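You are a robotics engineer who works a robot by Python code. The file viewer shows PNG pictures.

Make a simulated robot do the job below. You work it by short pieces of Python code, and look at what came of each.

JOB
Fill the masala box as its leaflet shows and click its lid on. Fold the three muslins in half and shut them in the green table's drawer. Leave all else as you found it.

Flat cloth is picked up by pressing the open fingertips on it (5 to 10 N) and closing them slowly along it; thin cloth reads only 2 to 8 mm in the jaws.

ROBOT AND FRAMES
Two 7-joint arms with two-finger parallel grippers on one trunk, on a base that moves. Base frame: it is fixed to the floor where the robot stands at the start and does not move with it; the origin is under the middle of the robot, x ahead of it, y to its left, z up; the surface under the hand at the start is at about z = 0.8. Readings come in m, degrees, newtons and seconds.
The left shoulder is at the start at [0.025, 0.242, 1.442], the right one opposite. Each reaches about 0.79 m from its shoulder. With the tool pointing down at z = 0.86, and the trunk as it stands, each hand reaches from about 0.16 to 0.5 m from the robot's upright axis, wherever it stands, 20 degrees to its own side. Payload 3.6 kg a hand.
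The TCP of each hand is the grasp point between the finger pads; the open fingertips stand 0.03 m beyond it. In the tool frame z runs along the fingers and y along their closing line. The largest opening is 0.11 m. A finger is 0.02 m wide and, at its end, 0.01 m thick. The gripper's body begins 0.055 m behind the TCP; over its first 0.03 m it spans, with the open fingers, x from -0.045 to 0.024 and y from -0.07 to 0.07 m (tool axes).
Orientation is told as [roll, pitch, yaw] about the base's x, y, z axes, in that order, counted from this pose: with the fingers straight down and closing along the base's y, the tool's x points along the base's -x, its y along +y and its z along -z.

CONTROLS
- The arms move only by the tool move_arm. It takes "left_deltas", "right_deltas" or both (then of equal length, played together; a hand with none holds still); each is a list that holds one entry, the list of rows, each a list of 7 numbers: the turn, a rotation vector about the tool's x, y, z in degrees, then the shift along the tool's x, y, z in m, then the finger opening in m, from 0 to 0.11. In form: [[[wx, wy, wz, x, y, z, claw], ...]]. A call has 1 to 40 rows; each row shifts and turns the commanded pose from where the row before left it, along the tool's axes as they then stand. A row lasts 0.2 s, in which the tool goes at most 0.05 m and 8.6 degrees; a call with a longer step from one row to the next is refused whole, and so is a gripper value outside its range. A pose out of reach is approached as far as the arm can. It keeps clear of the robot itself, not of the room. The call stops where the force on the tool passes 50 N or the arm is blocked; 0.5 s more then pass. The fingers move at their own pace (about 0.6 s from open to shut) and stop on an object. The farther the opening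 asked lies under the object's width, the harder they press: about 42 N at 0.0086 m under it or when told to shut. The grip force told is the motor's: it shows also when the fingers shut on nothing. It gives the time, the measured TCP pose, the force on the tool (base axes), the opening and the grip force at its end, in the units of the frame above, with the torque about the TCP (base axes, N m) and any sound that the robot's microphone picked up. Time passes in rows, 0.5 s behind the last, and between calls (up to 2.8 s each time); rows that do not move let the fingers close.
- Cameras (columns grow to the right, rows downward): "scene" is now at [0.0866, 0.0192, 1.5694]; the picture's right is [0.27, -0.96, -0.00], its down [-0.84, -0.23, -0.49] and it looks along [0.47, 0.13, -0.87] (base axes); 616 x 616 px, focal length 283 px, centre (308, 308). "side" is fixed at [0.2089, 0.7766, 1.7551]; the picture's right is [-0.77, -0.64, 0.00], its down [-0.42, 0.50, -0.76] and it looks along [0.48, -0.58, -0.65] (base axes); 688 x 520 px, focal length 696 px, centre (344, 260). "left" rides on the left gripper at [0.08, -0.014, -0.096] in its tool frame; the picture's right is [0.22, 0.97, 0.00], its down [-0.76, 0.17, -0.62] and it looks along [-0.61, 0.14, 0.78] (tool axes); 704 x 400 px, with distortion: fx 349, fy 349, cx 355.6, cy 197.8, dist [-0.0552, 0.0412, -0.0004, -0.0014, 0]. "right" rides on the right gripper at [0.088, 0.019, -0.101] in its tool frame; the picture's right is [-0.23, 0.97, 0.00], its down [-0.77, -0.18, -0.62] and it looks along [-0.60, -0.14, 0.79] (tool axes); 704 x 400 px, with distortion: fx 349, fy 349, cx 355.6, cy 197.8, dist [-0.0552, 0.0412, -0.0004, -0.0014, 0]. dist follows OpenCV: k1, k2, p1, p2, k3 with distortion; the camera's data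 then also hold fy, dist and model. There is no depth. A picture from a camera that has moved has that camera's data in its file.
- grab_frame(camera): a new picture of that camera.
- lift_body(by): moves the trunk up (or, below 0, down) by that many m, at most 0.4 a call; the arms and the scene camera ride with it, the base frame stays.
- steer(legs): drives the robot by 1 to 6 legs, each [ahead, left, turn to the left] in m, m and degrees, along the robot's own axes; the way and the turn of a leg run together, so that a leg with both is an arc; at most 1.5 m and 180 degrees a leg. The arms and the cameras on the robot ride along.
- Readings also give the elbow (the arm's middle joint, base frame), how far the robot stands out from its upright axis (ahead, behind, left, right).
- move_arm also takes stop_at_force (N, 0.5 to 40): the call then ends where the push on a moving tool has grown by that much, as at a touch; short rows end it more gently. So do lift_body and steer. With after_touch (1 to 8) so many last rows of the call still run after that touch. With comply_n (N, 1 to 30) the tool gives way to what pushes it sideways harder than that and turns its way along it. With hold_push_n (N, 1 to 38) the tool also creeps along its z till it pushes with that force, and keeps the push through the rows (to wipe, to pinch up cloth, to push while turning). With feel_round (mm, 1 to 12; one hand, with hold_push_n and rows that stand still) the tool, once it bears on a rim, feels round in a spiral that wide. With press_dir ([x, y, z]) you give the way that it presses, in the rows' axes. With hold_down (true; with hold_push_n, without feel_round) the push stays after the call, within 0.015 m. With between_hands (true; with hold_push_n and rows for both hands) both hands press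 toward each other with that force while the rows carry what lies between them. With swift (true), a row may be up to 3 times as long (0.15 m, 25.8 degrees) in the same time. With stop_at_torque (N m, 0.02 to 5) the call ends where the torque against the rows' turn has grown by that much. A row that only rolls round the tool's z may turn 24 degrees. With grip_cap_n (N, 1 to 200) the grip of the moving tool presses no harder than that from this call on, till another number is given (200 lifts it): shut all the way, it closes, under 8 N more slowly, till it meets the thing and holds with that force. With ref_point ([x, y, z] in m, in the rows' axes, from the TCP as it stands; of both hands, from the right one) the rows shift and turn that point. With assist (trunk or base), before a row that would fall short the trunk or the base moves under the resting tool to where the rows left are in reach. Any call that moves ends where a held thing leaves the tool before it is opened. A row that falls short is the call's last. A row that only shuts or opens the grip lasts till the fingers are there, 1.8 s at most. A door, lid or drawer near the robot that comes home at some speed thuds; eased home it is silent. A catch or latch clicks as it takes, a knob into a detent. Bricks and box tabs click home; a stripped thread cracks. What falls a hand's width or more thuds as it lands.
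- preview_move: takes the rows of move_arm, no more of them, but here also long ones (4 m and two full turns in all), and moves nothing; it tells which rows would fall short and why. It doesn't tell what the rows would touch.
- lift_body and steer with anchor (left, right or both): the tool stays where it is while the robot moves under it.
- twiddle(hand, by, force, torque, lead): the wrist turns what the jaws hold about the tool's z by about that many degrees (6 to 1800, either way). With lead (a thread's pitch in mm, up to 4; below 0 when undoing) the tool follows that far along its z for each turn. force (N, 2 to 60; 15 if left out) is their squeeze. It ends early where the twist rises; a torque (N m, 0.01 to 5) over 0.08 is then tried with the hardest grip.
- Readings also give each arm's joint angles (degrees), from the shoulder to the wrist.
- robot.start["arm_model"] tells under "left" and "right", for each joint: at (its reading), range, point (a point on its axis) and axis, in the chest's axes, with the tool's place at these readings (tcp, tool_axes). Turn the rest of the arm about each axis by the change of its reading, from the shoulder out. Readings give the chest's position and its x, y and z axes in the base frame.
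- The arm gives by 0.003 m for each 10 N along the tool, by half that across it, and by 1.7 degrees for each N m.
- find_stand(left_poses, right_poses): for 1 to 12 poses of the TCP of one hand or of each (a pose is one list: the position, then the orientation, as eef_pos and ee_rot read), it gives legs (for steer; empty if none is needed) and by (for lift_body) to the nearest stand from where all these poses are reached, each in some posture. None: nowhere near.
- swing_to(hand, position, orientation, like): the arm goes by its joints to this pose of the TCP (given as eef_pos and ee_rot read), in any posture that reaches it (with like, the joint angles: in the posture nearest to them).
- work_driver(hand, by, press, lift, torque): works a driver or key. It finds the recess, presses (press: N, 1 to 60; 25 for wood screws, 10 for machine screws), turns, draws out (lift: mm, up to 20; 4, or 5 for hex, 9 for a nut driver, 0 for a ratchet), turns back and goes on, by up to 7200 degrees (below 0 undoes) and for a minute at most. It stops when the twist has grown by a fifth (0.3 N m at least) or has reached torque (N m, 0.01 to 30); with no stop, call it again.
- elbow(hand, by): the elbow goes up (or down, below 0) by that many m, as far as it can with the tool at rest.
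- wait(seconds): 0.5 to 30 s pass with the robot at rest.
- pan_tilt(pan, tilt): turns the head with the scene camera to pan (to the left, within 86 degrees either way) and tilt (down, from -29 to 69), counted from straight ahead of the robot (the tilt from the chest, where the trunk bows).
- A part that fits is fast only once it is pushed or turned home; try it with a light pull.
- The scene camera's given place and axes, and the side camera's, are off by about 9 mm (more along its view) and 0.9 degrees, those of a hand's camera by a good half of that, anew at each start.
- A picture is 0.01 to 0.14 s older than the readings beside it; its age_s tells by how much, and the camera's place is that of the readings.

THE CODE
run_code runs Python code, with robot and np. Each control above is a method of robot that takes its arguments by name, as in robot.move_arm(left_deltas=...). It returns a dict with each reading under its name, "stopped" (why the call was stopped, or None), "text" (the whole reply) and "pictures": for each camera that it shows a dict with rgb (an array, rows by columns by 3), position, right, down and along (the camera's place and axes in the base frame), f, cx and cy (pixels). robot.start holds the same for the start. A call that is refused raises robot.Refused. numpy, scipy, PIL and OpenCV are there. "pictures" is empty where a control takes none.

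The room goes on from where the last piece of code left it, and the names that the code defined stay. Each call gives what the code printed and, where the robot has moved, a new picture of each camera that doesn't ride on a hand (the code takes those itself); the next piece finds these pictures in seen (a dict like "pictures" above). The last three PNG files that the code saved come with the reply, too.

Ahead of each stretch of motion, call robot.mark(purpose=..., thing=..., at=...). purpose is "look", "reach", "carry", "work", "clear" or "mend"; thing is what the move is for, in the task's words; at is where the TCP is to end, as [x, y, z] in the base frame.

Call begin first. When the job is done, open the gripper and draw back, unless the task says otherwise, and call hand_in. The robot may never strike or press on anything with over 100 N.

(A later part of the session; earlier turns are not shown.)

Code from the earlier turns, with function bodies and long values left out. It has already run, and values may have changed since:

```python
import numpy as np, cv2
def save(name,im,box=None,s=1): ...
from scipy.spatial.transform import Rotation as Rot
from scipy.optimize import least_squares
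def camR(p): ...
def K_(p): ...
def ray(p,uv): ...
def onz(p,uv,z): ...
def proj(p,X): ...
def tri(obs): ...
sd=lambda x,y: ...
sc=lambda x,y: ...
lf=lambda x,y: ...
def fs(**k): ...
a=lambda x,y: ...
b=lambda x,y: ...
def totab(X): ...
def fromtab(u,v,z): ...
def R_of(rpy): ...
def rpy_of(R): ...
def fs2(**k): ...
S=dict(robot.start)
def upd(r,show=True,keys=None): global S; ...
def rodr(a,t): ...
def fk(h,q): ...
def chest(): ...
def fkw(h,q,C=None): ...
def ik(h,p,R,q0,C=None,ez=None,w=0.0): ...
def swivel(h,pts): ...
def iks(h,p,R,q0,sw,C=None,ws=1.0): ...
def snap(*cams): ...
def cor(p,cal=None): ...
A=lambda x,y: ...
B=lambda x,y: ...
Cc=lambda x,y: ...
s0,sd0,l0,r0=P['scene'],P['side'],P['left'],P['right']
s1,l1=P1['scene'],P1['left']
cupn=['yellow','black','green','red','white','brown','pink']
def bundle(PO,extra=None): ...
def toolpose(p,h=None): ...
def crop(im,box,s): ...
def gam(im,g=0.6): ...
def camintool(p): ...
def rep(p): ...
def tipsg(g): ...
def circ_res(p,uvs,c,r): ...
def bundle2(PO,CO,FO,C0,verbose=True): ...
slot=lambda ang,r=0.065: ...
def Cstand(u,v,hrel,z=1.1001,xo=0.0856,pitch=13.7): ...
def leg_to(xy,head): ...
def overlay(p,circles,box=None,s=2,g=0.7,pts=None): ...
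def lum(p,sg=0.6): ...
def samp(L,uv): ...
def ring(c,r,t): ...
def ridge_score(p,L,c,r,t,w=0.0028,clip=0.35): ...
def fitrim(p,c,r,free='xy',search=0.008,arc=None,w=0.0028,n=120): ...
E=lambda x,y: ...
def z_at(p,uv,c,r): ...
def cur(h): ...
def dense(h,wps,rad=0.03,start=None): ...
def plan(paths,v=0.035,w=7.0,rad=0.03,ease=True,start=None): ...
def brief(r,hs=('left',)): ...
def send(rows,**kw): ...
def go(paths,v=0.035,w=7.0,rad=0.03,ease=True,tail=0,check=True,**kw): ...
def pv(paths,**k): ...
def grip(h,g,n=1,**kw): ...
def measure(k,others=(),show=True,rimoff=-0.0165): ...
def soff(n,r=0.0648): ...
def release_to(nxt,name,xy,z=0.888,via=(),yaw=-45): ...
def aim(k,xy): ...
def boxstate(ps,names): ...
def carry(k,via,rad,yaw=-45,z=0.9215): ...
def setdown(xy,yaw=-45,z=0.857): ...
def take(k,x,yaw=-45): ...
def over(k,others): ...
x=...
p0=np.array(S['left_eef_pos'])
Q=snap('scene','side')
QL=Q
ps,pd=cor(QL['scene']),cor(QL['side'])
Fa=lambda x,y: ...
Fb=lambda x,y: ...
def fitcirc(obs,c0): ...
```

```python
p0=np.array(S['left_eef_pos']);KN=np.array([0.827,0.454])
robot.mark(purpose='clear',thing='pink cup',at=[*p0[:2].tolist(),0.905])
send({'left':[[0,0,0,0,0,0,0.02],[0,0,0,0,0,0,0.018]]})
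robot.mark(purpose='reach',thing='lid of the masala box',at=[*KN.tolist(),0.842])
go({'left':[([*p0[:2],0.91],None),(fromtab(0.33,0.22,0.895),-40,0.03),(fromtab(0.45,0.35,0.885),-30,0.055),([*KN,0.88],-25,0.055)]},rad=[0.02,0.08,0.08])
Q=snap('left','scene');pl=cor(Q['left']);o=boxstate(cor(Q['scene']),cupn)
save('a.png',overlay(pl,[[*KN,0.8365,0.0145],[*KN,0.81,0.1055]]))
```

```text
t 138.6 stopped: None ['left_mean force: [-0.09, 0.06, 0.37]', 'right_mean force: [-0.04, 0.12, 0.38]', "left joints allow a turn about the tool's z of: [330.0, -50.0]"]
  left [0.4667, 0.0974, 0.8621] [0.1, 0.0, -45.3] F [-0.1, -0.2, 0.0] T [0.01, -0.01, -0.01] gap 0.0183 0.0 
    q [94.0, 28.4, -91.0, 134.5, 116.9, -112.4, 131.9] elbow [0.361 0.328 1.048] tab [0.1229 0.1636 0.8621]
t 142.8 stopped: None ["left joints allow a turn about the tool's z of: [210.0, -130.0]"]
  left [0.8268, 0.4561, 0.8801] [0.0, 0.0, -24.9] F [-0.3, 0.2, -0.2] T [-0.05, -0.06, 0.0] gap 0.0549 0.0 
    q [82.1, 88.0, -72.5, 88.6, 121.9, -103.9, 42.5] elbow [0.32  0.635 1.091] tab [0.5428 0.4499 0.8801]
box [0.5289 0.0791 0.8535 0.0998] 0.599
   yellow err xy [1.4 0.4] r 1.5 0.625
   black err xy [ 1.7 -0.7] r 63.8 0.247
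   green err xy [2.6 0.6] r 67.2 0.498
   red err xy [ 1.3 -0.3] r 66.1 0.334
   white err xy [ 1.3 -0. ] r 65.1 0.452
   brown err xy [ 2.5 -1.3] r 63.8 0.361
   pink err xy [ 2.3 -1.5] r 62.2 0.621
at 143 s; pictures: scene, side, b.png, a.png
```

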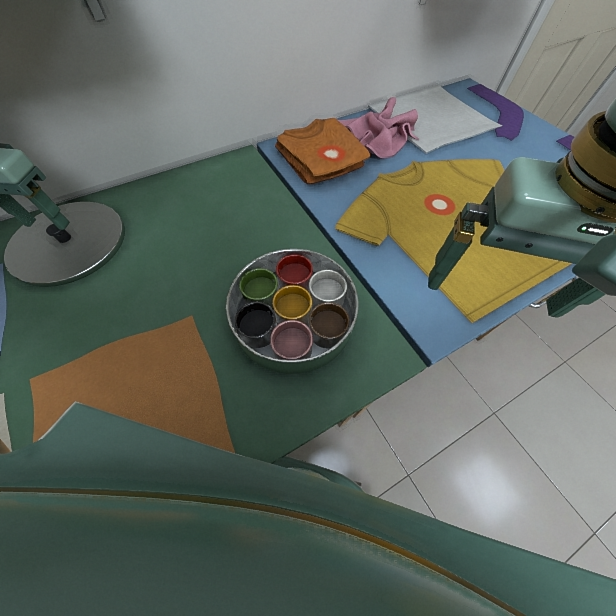

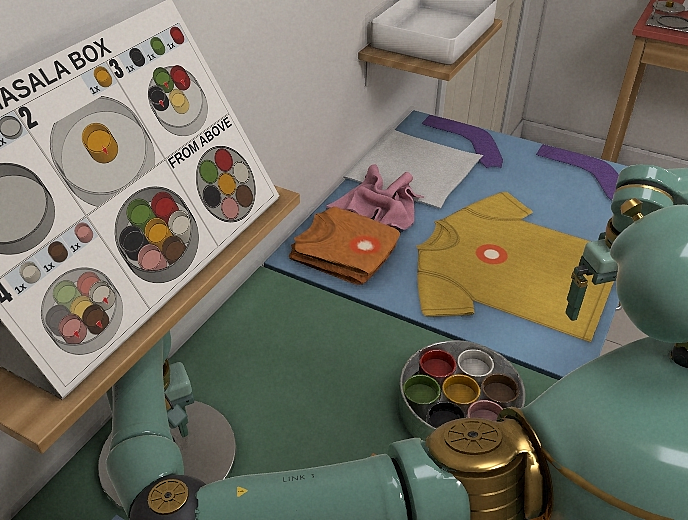

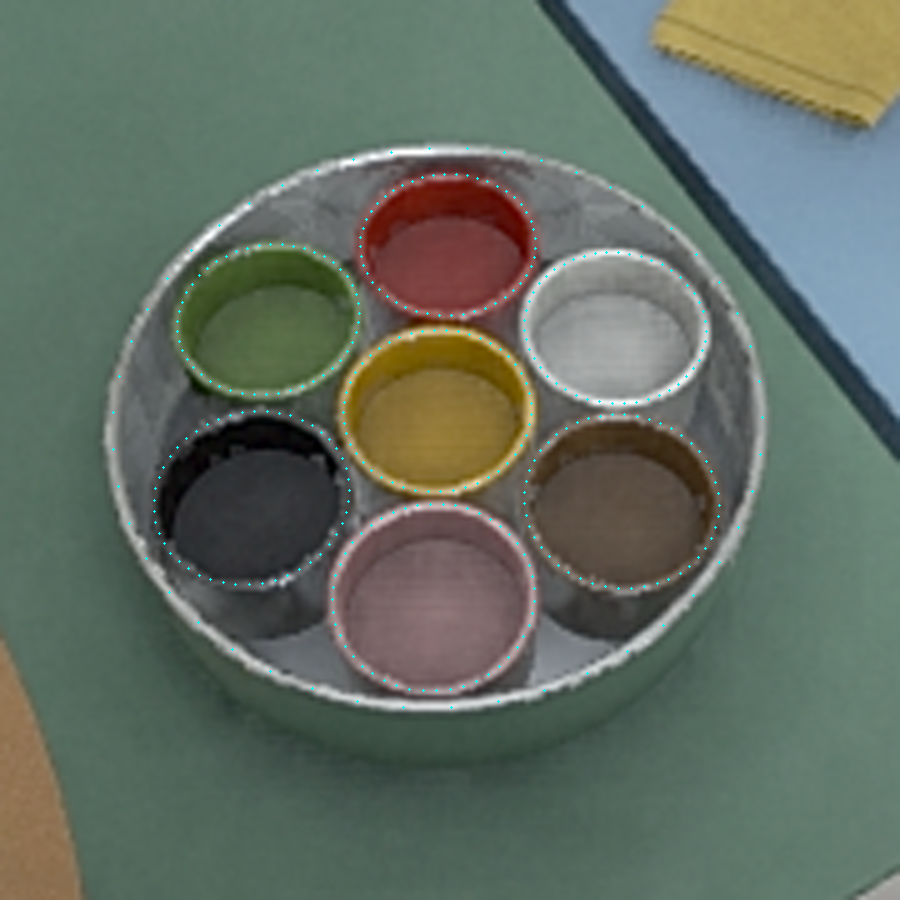

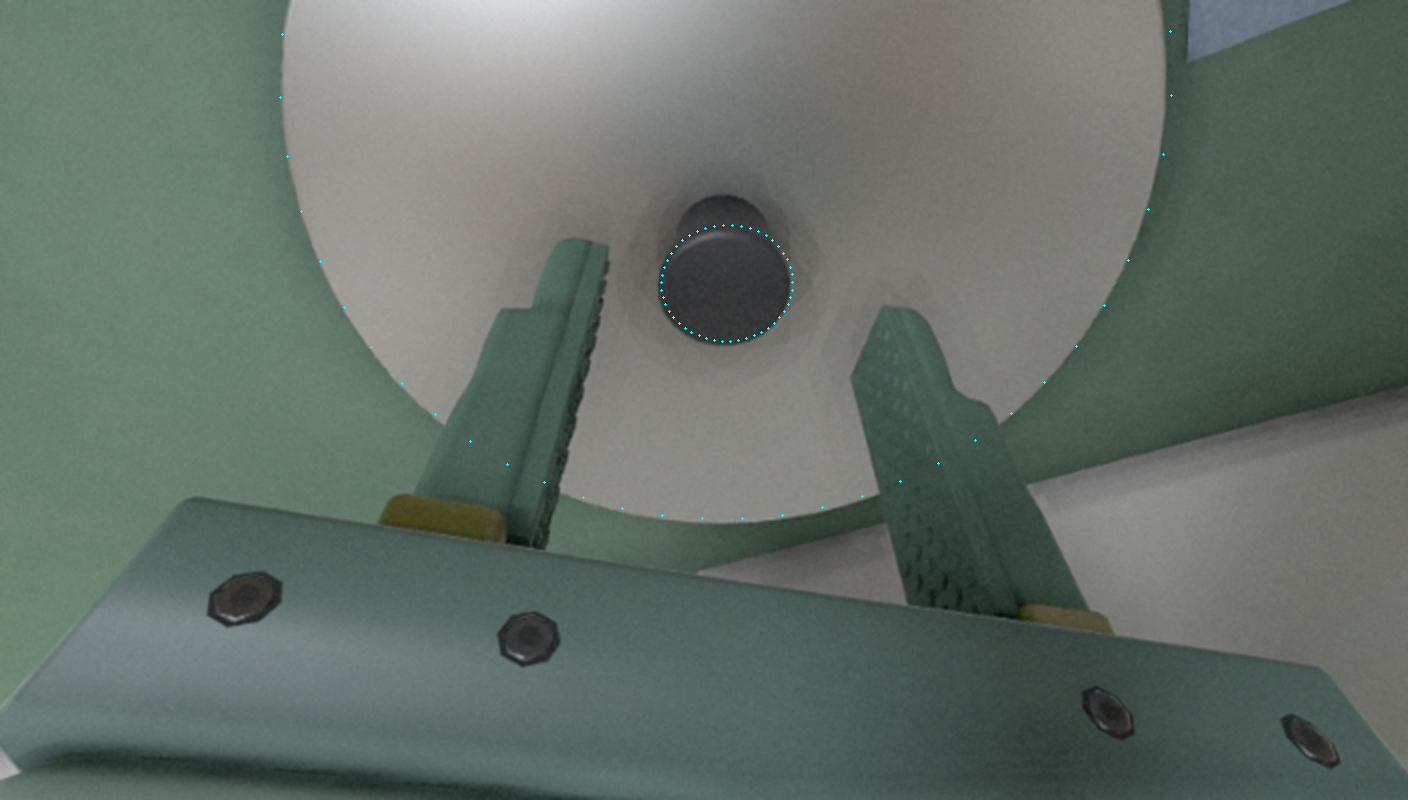

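```python
KN=np.array([0.8275,0.4536])
r=go({'left':[([*KN,0.872],-25,0.05),([*KN,0.8425],-25,0.042)]},v=0.012,rad=0.005,stop_at_force=4)
r=send({'left':[[0,0,0,0,0,0,0.033],[0,0,0,0,0,0,0.018]]},grip_cap_n=40)
Q=snap('left');pl=cor(Q['left']);t=np.array(S['left_eef_pos'])
save('a.png',overlay(pl,[[*t[:2],0.8365,0.0145],[*t[:2],0.81,0.105]]))
```

```text
t 145.5 stopped: stopped in row 6 (left hand): the force on the tool changed by as much as was asked; the commanded pose now lies on the row's line, as far along as the tool got ["left joints allow a turn about the tool's z of: [210.0, -130.0]", "stopped in row 6 (left hand): the force on the tool changed by as much as was asked; the commanded pose now lies on the row's line, as far along as the tool got"]
  left [0.8276, 0.4533, 0.8432] [0.0, -0.2, -24.9] F [-0.6, 0.4, 1.6] T [-0.06, 0.04, -0.01] gap 0.0422 0.2 
    q [78.1, 86.7, -74.5, 87.5, 117.9, -95.6, 39.0] elbow [0.323 0.63  1.084] tab [0.5431 0.447  0.8432]
t 146.2 stopped: None ['left_mean force: [-0.51, 0.29, 1.83]', 'right_mean force: [0.02, 0.11, 0.39]', "left joints allow a turn about the tool's z of: [210.0, -130.0]"]
  left [0.8272, 0.4531, 0.8434] [-0.1, -0.2, -24.9] F [-1.2, 0.6, 1.9] T [-0.06, -0.02, 0.01] gap 0.0288 41.7 
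    q [78.0, 86.8, -74.5, 87.6, 117.9, -95.6, 39.1] elbow [0.323 0.63  1.084] tab [0.5427 0.4469 0.8434]
at 146 s; pictures: scene, side, a.png
```

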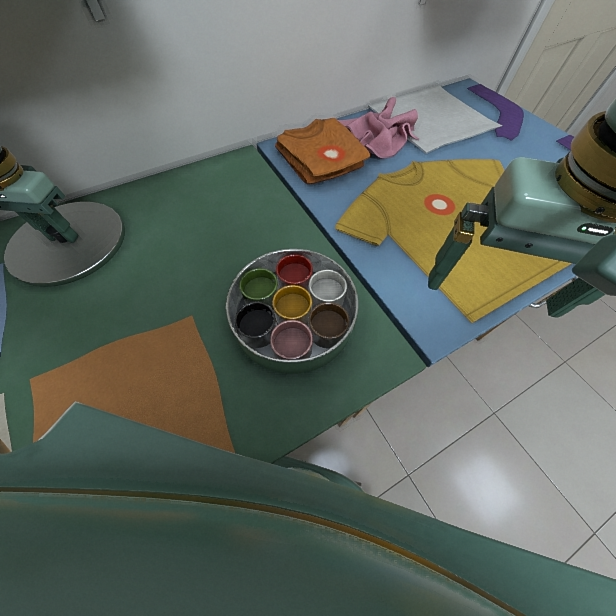

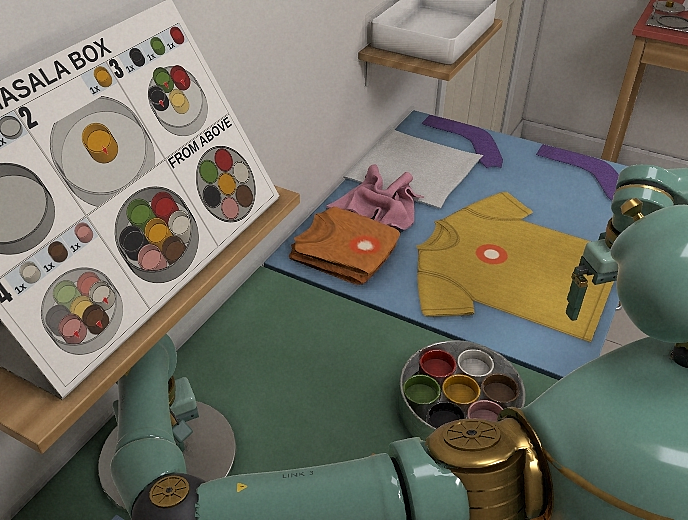

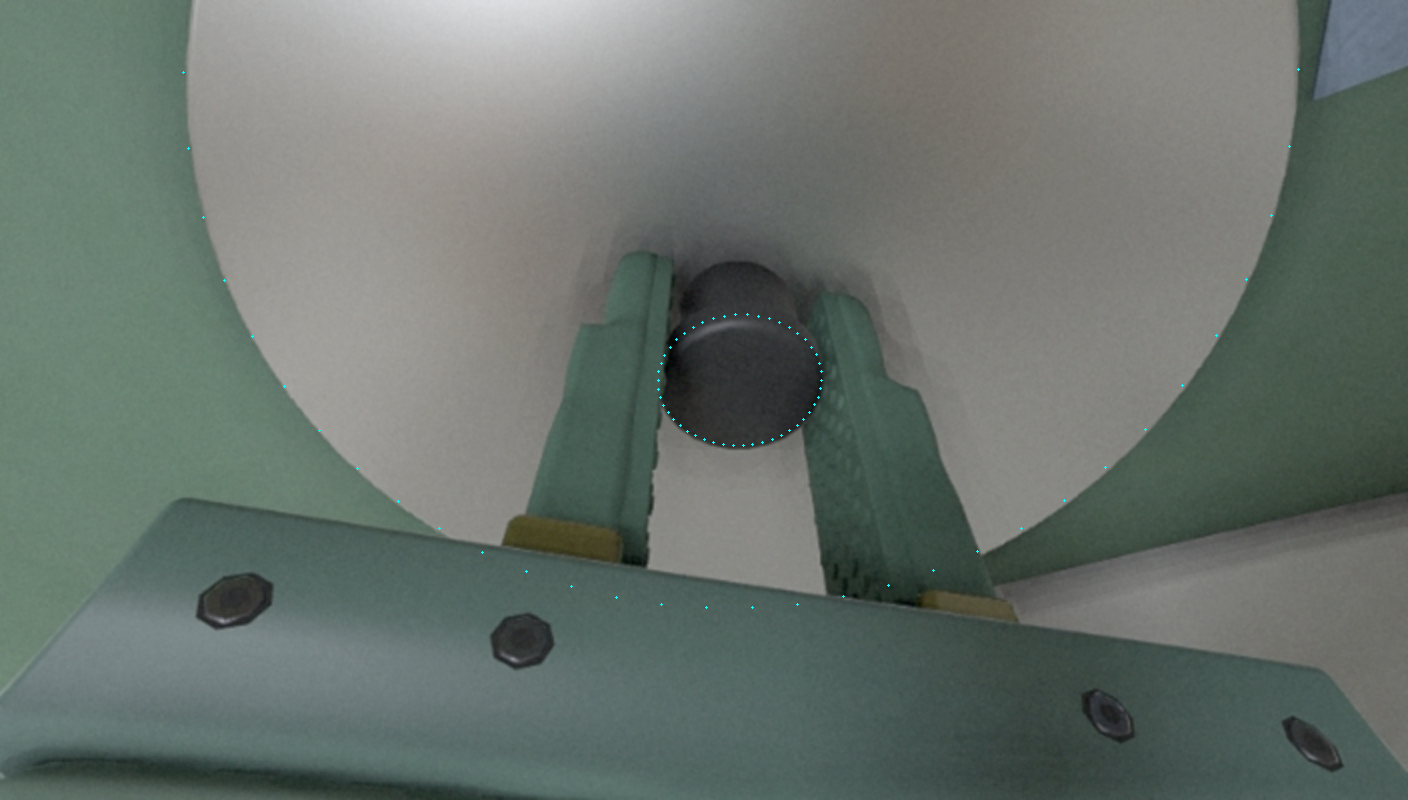

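```python
BC=np.array([0.5276,0.0772]);p0=np.array(S['left_eef_pos'])
robot.mark(purpose='carry',thing='lid onto the masala box',at=[*BC.tolist(),0.891])
go({'left':[([*p0[:2],0.862],-25),(fromtab(0.41,0.335,0.872),-35),(fromtab(0.355,0.29,0.922),-40),([*BC,0.922],-45),([*BC,0.906],-45)]},v=0.028,rad=[0.01,0.03,0.02,0.014])
Q=snap('left','scene','side');pl=cor(Q['left']);ps=cor(Q['scene']);t=np.array(S['left_eef_pos'])
save('a.png',overlay(pl,[[*t[:2],t[2]-0.0068,0.0145],[*t[:2],t[2]-0.0333,0.105]]))
save('b.png',overlay(ps,[[0.5289,0.0791,t[2]-0.0345,0.105]],(205,220,385,400),6))
```

```text
t 150.8 stopped: None ["left joints allow a turn about the tool's z of: [320.0, -100.0]"]
  left [0.5274, 0.0766, 0.9053] [-0.1, 0.3, -44.7] F [-0.4, 0.2, -1.3] T [-0.02, -0.04, 0.0] gap 0.0288 42.2 
    q [97.0, 32.5, -83.6, 125.1, 126.9, -117.4, 121.3] elbow [0.369 0.348 1.07 ] tab [0.1787 0.132  0.9053]
at 151 s; pictures: scene, side, a.png, b.png
```

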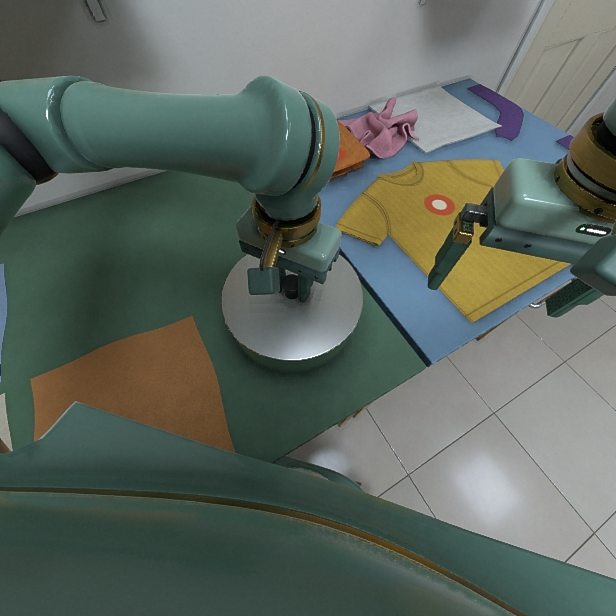

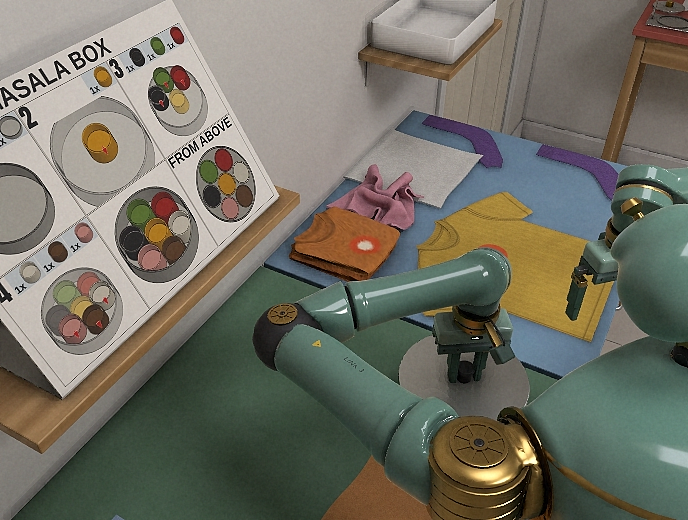

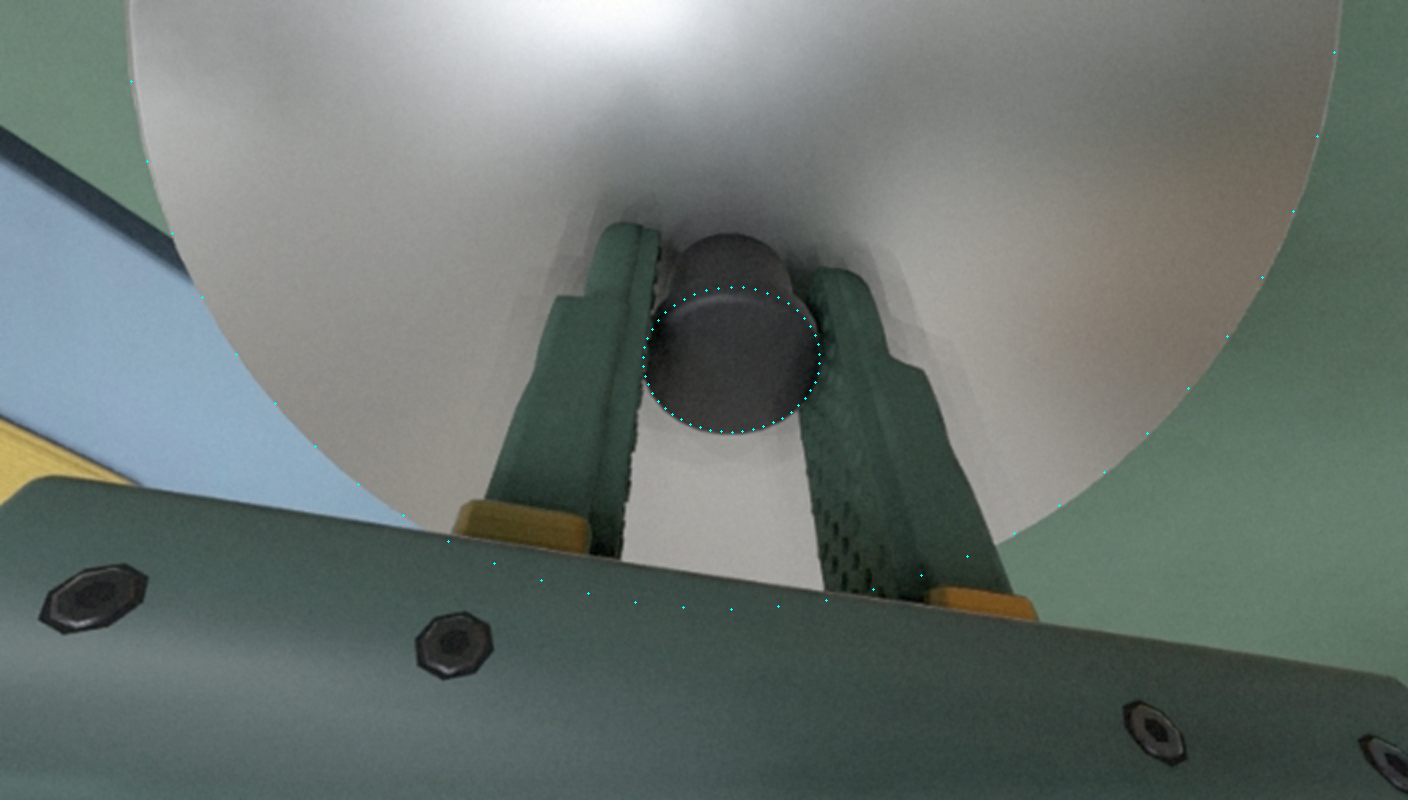

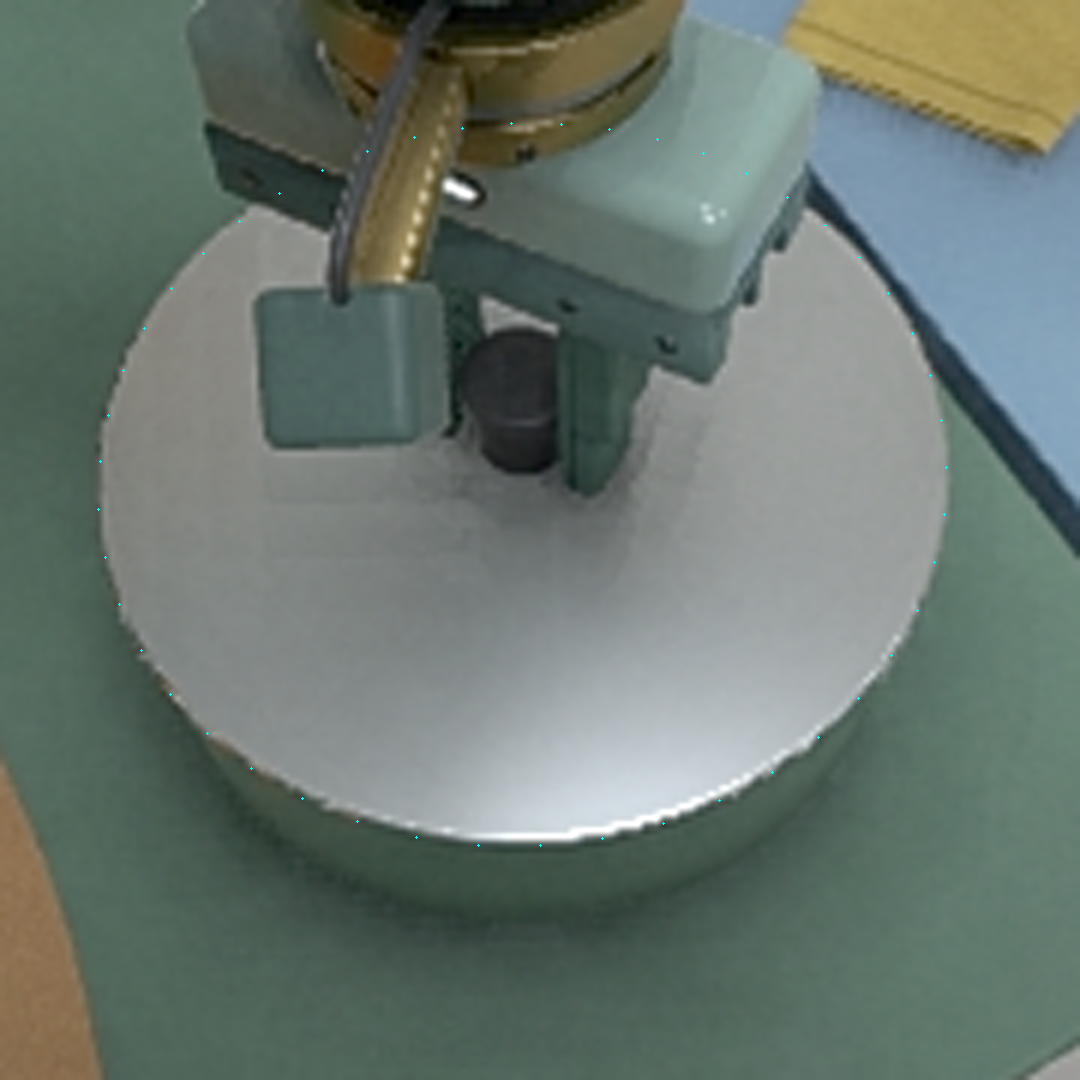

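```python
robot.mark(purpose='work',thing='press the lid onto the masala box',at=[*BC.tolist(),0.89])
BL=np.array([0.5272,0.0773])
r=go({'left':[([*BL,0.903],-45),([*BL,0.885],-45)]},v=0.003,rad=0.001,ease=False,stop_at_force=6)
```

```text
t 152.7 stopped: stopped in row 7 (left hand): the force on the tool changed by as much as was asked; the commanded pose now lies on the row's line, as far along as the tool got ["left joints allow a turn about the tool's z of: [320.0, -100.0]", "stopped in row 7 (left hand): the force on the tool changed by as much as was asked; the commanded pose now lies on the row's line, as far along as the tool got"]
  left [0.5272, 0.0768, 0.8924] [0.0, -0.1, -45.2] F [0.5, 1.2, -0.2] T [-0.06, 0.12, 0.0] gap 0.0288 42.1 
    q [95.1, 32.6, -84.3, 125.4, 123.8, -116.7, 120.4] elbow [0.369 0.349 1.06 ] tab [0.1786 0.1322 0.8924]
at 153 s; pictures: scene, side
```

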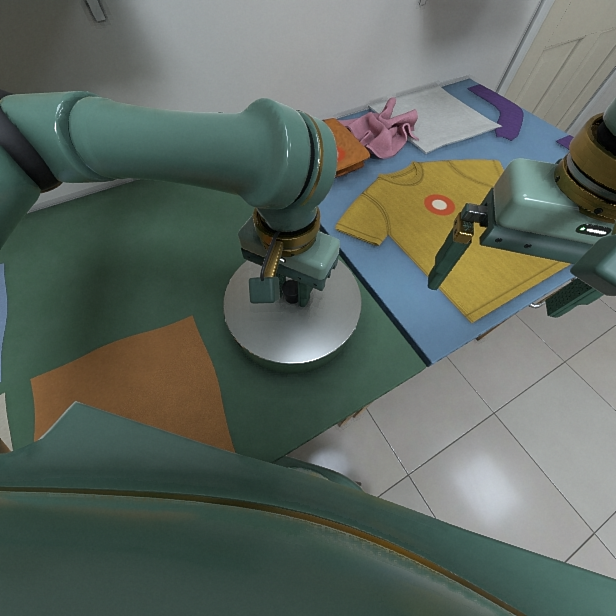

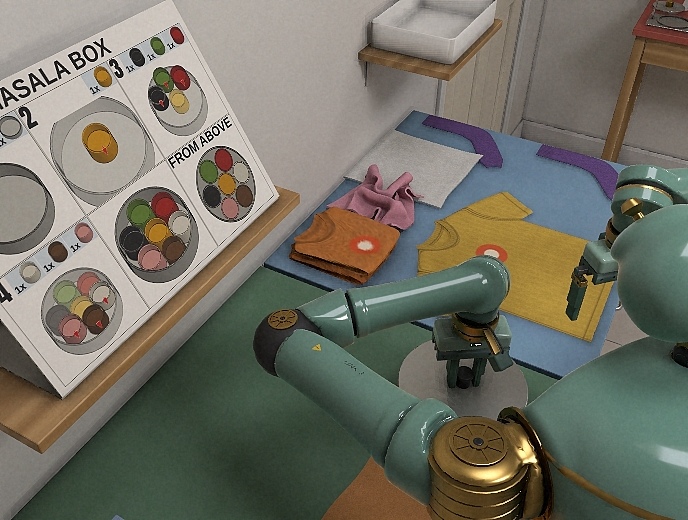

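```python
r=send({'left':[[0,0,0,0,0,0,0.018]]*8},hold_push_n=30)
print(r['text'])
```

```text
t 154.5 stopped: None ['left_mean force: [0.86, 3.89, 23.09]', 'right_mean force: [0.11, 0.21, 0.4]', "left joints allow a turn about the tool's z of: [320.0, -60.0]", 'heard: snap']
  left [0.5273, 0.0775, 0.8912] [-0.1, -0.3, -45.3] F [1.4, 4.6, 26.8] T [0.11, 0.2, 0.0] gap 0.0288 41.8 
    q [94.8, 32.8, -84.4, 125.3, 123.2, -116.4, 120.0] elbow [0.369 0.35  1.059] tab [0.1788 0.1329 0.8912]
time: 154.5
left_eef_pos: [0.5273, 0.0775, 0.8912]
left_ee_rot: [-0.1, -0.3, -45.3]
left_contact_force: [1.4, 4.6, 26.8]
left_mean force: [0.86, 3.89, 23.09]
left_ft_torque: [0.11, 0.2, 0.0]
left_finger_gap: 0.0288
left_grasp_force: 41.8
left_joint angles: [94.8, 32.8, -84.4, 125.3, 123.2, -116.4, 120.0]
left_elbow: [0.6741, 0.326, 1.0589]
right_eef_pos: [0.3948, -0.1057, 1.008]
right_ee_rot: [0.1, -0.3, -34.4]
right_contact_force: [0.1, 0.4, 0.4]
right_mean force: [0.11, 0.21, 0.4]
right_ft_torque: [-0.04, 0.0, 0.01]
right_finger_gap: 0.11
right_grasp_force: 0.1
right_joint angles: [123.6, 38.9, -91.2, 125.8, -106.0, 109.5, -128.4]
right_elbow: [0.1969, -0.318, 1.1868]
left joints allow a turn about the tool's z of: [320.0, -60.0]
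trunk travel left (down, up): [-0.216, 0.547]
robot x, y, heading: [0.1445, 0.2214, -34.3]
stands out: [0.46, 0.3, 0.45, 0.48]
chest position: [0.2121, 0.1746, 1.1026]
chest axes: [[0.8027, -0.5494, -0.2322], [0.5648, 0.8252, -0.0001], [0.1917, -0.1311, 0.9727]]
head pan, tilt: [15.5, 60.6]
heard: snap
at 155 s; pictures: scene, side
```

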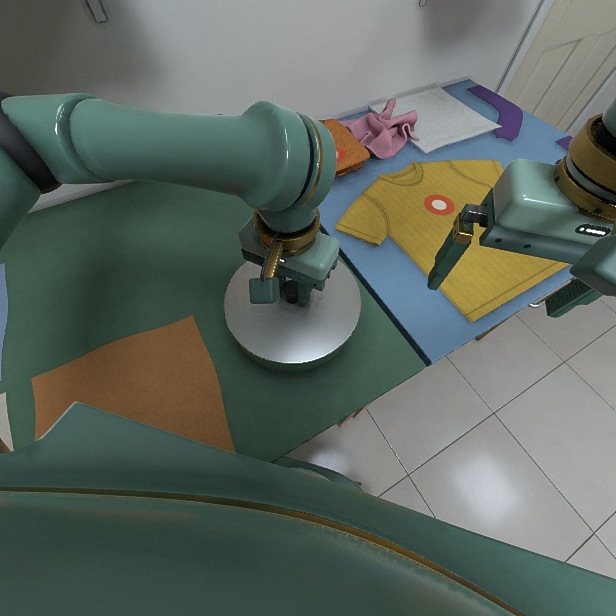

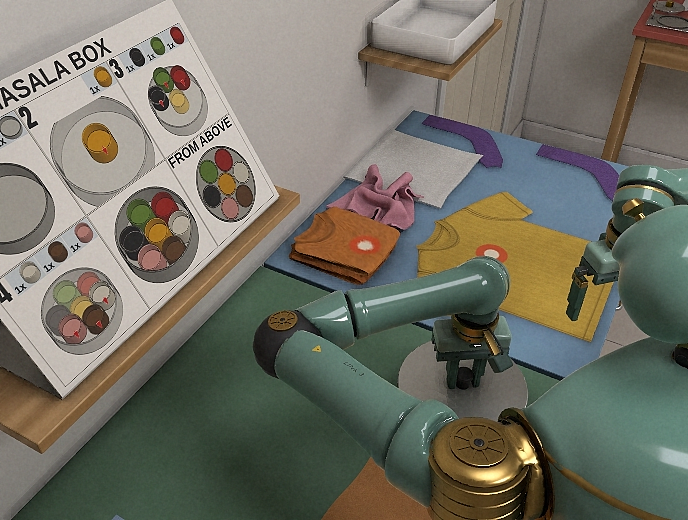

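```python
r=send({'left':[[0,0,0,0,0,-0.0013,0.018],[0,0,0,0,0,-0.0013,0.018],[0,0,0,0,0,0,0.018],[0,0,0,0,0,0,0.018],[0,0,0,0,0,0,0.018]]})
```

```text
t 155.6 stopped: None ['left_mean force: [0.81, 3.94, 21.39]', 'right_mean force: [0.14, 0.18, 0.42]', "left joints allow a turn about the tool's z of: [320.0, -60.0]"]
  left [0.5273, 0.0775, 0.8912] [-0.1, -0.3, -45.3] F [0.8, 3.7, 21.3] T [0.03, 0.13, -0.02] gap 0.0288 42.0 
    q [95.0, 32.8, -84.6, 125.4, 123.2, -116.2, 119.9] elbow [0.369 0.35  1.06 ] tab [0.1788 0.1329 0.8912]
at 156 s; pictures: scene, side
```

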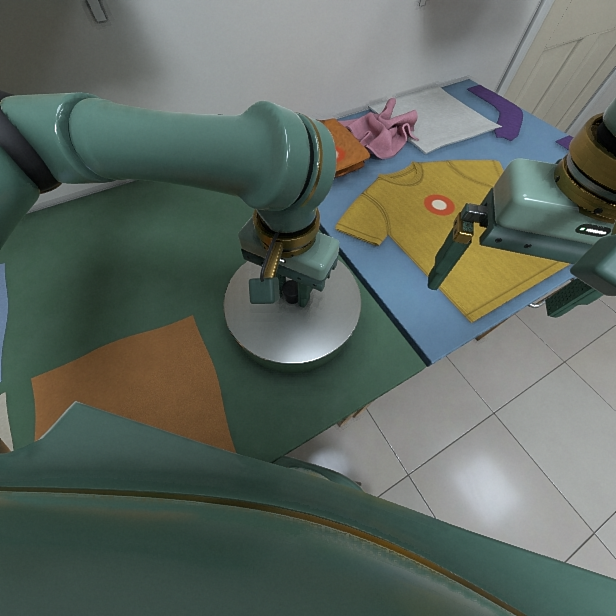

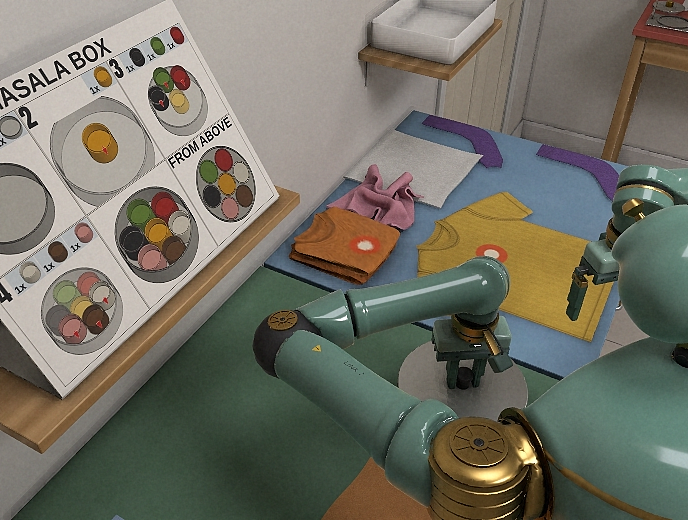

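```python
r=send({'left':[[0,0,0,0,0,-0.004,0.018],[0,0,0,0,0,-0.0035,0.018],[0,0,0,0,0,-0.002,0.018],[0,0,0,0,0,0,0.018],[0,0,0,0,0,0,0.018],[0,0,0,0,0,0,0.018]]})
```

```text
t 156.9 stopped: None ['left_mean force: [-1.29, 1.31, -4.93]', 'right_mean force: [0.08, 0.25, 0.33]', "left joints allow a turn about the tool's z of: [320.0, -100.0]"]
  left [0.5273, 0.0774, 0.8912] [-0.1, -0.2, -45.3] F [-1.6, 1.4, -6.5] T [-0.15, 0.06, 0.0] gap 0.0288 42.1 
    q [95.3, 32.8, -84.8, 125.6, 123.3, -116.0, 120.0] elbow [0.37  0.35  1.061] tab [0.1788 0.1328 0.8912]
at 157 s; pictures: scene, side
```

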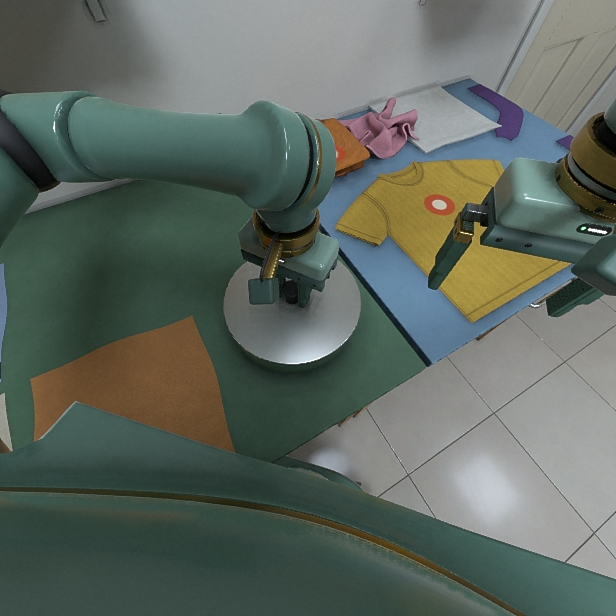

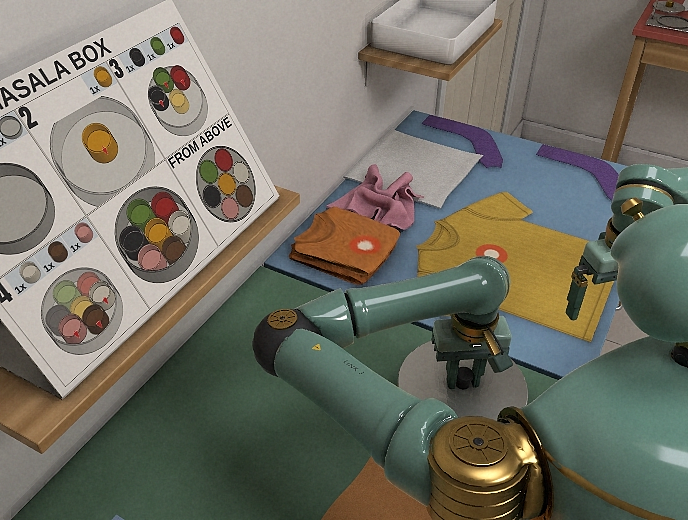

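```python
robot.mark(purpose='clear',thing='lid of the masala box',at=[0.535,0.10,0.97])
p0=np.array(S['left_eef_pos'])
rows,_=plan({'left':[([*p0[:2],0.935],-45,0.05),([0.54,0.11,0.97],-55,0.05)]},rad=0.02)
for x_ in rows['left']: x_[6]=0.05
rows['left']=[[0,0,0,0,0,0.0015,0.04],[0,0,0,0,0,0,0.05]]+rows['left']
send(rows)
save('a.png',gam(s1['rgb']),(110,320,230,380),10)
save('b.png',gam(s0['rgb']),(190,335,290,385),10)
save('c.png',gam(s1['rgb']),(300,330,616,430),4)
```

```text
t 158.8 stopped: None ["left joints allow a turn about the tool's z of: [310.0, -120.0]"]
  left [0.5395, 0.1096, 0.9697] [0.2, 0.0, -55.1] F [0.3, -0.3, -0.1] T [0.04, 0.04, 0.0] gap 0.0496 0.0 
    q [106.3, 38.9, -79.6, 128.9, 141.1, -121.6, 111.9] elbow [0.38  0.382 1.115] tab [0.1967 0.1622 0.9697]
at 159 s; pictures: scene, side, a.png, b.png, c.png
```

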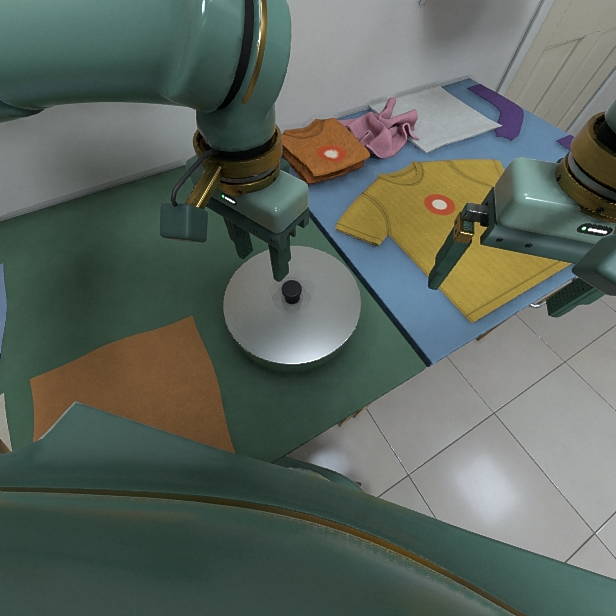

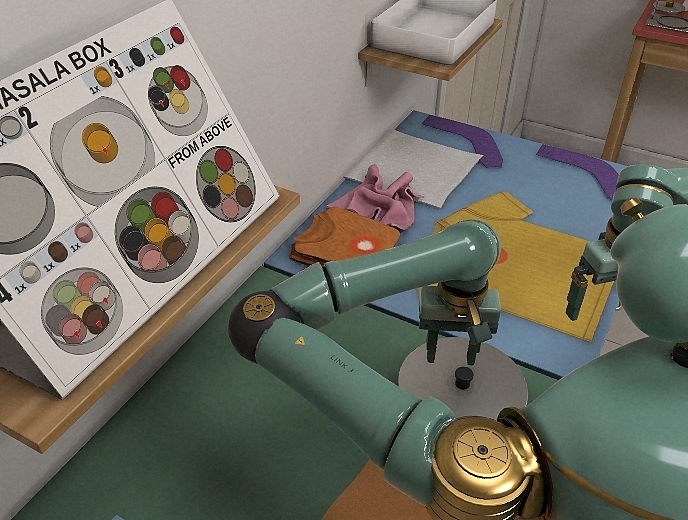

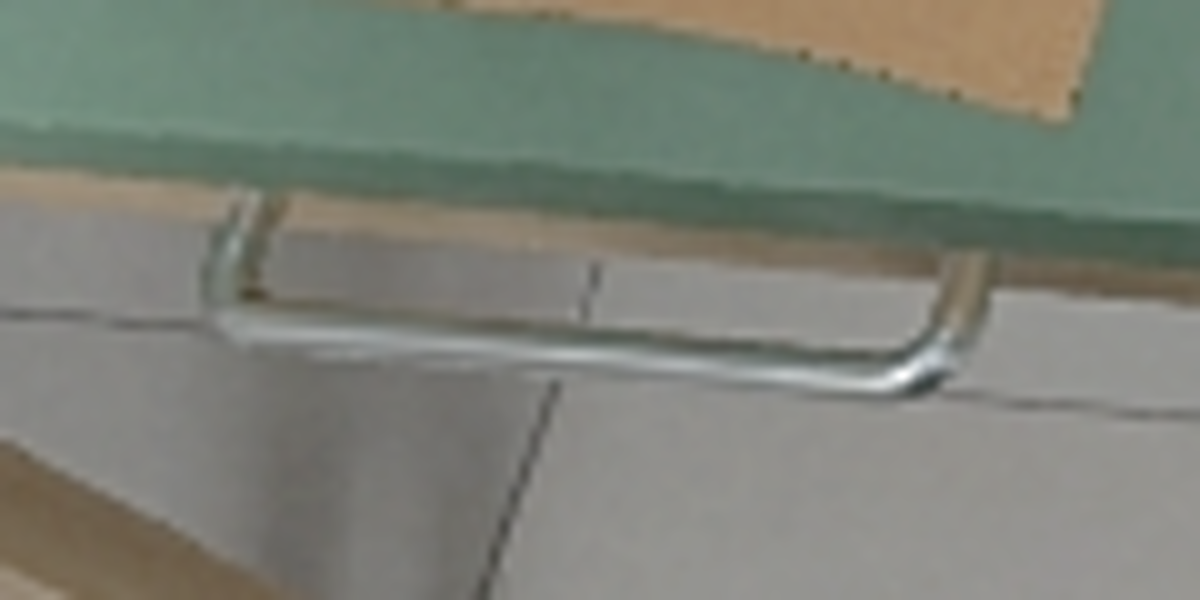

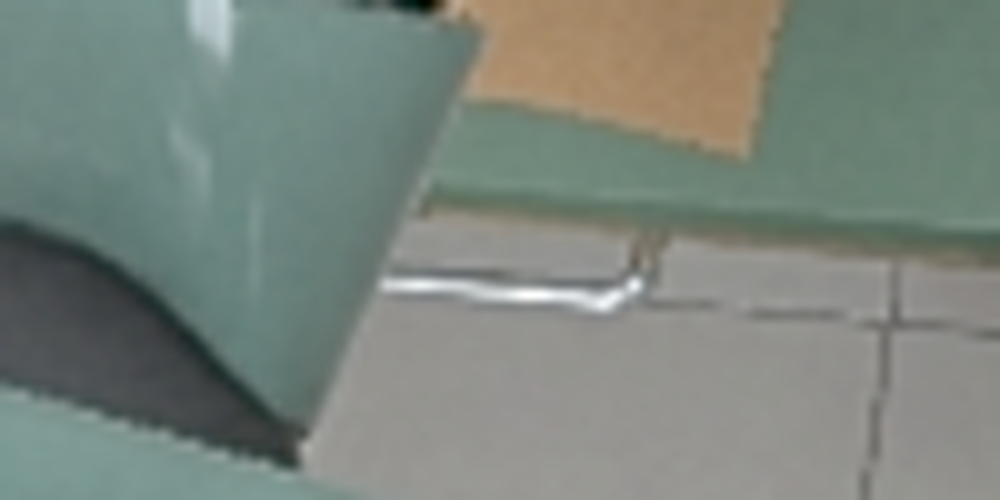

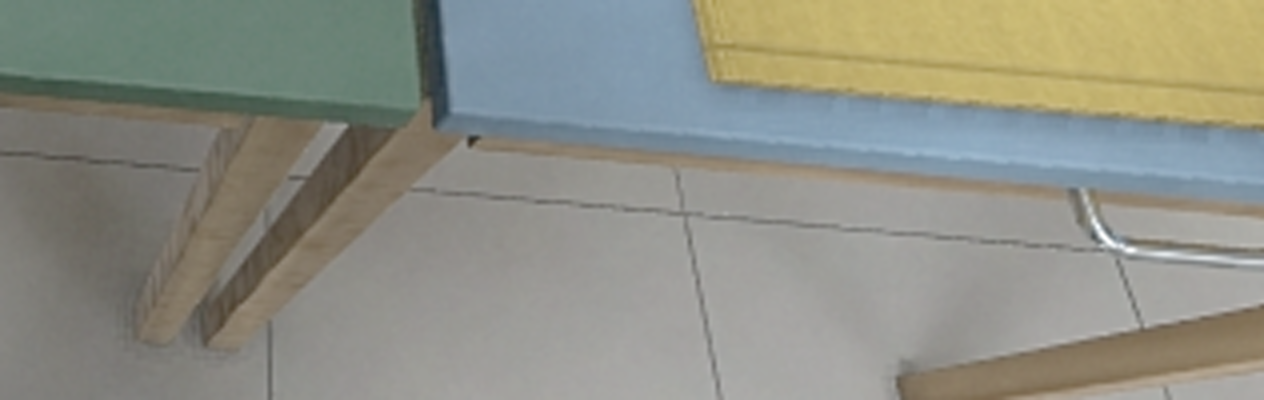

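```python
X,e=tri([(cor(s1),(110+92.5,320+37.5)),(cor(s0),(190+62.5,335+29.8))]);print(totab(X),e)
for z in (0.70,0.72,0.74): print(z,totab(onz(cor(s1),[(110+23,320+31.5),(110+92.5,320+37.5),(110+57,320+35.2),(110+60,320+25.2),(110+60,320+21.5),(110+60,320+17)],z)).round(3).tolist())
def Rt(yaw,tilt=0,roll=0): # yaw in table frame, tilt: fingers lean toward +u
    return Rot.from_euler('z',10.6,degrees=True).as_matrix()@Rot.from_euler('y',-tilt,degrees=True).as_matrix()@Rot.from_euler('x',roll,degrees=True).as_matrix()@R_of([0,0,yaw])
C=Cstand(-0.50,0.67,0);q=np.array(S['right_joint angles'])
for nm,p_,R_,sw in [('mid',fromtab(-0.1,0.45,0.85),Rt(60,40),85),('pre',fromtab(-0.07,0.41,0.75),Rt(90,70),80),('grasp',fromtab(-0.02,0.41,0.73),Rt(90,70),80),('half',fromtab(-0.15,0.41,0.73),Rt(90,70),80),('open',fromtab(-0.27,0.41,0.73),Rt(90,70),80),
   ('up',fromtab(-0.28,0.41,0.83),Rt(90,45),85),('up2',fromtab(-0.15,0.45,0.88),Rt(90,15),85),('white',fromtab(0.145,0.595,0.83),Rt(90,0),85),('drawer',fromtab(-0.17,0.5,0.72),Rt(90,0),85)]:
    q,e,pts=iks('right',p_,R_,q,sw,C);print(nm,q.round(0),round(e,1),totab(pts[3]).round(2),round(np.linalg.norm(pts[5]-pts[1]),3))
q=np.array(S['left_joint angles'])
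for nm,p_,R_,sw in [('white',fromtab(0.145,0.795,0.83),Rt(-90,0),85),('drawer',fromtab(-0.17,0.7,0.72),Rt(-90,0),85)]:
    q,e,pts=iks('left',p_,R_,q,sw,C);print(nm,q.round(0),round(e,1),totab(pts[3]).round(2),round(np.linalg.norm(pts[5]-pts[1]),3))
print(leg_to(fromtab(-0.5,0.67,0),10.6))
```

```text
[-0.0035  0.3508  0.7094] [array([-0. ,  0.2]), array([ 0. , -0.1])]
0.7 [[-0.001, 0.494, 0.7], [-0.0, 0.355, 0.7], [-0.002, 0.425, 0.7], [0.019, 0.426, 0.7], [0.026, 0.428, 0.7], [0.036, 0.432, 0.7]]
0.72 [[-0.007, 0.48, 0.72], [-0.006, 0.346, 0.72], [-0.008, 0.414, 0.72], [0.012, 0.415, 0.72], [0.019, 0.417, 0.72], [0.028, 0.42, 0.72]]
0.74 [[-0.013, 0.466, 0.74], [-0.013, 0.338, 0.74], [-0.014, 0.403, 0.74], [0.005, 0.404, 0.74], [0.012, 0.406, 0.74], [0.021, 0.409, 0.74]]
mid [ 132.   40. -144.  141. -161.   74. -144.] 61.3 [-0.16  0.24  1.19] 0.256
pre [ 129.  -19. -144.  141. -161.  114. -130.] 200.4 [-0.12  0.55  1.2 ] 0.256
grasp [ 120.   28. -144.  114. -161.   67. -169.] 204.1 [-0.12  0.3   1.15] 0.378
half [ 121.  -20. -144.  141. -161.  120. -130.] 202.8 [-0.11  0.55  1.16] 0.256
open [ 109.  -20. -144.  141. -161.  128. -130.] 224.4 [-0.11  0.55  1.1 ] 0.256
up [ 105.  -20. -144.  141. -161.  122. -133.] 180.8 [-0.11  0.55  1.08] 0.256
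up2 [ 141.   25. -144.  141. -125.   58. -169.] 69.2 [-0.15  0.31  1.25] 0.256
white [ 126.    6. -144.   99. -113.   36. -169.] 154.5 [-0.1   0.41  1.19] 0.436
drawer [ 111.   26. -144.  132. -141.   58. -169.] 7.2 [-0.11  0.31  1.11] 0.298
white [  94.   15.  -87.   56.  114. -103.  -17.] 0.0 [-0.09  0.96  1.05] 0.558
drawer [  82.   17. -107.  118.   89.  -96.   46.] 0.0 [-0.11  0.98  0.97] 0.361
[-0.43933088411315757, 0.17955379880526895, 44.900000000000006]
at 159 s; pictures: none, as the robot has not moved
```

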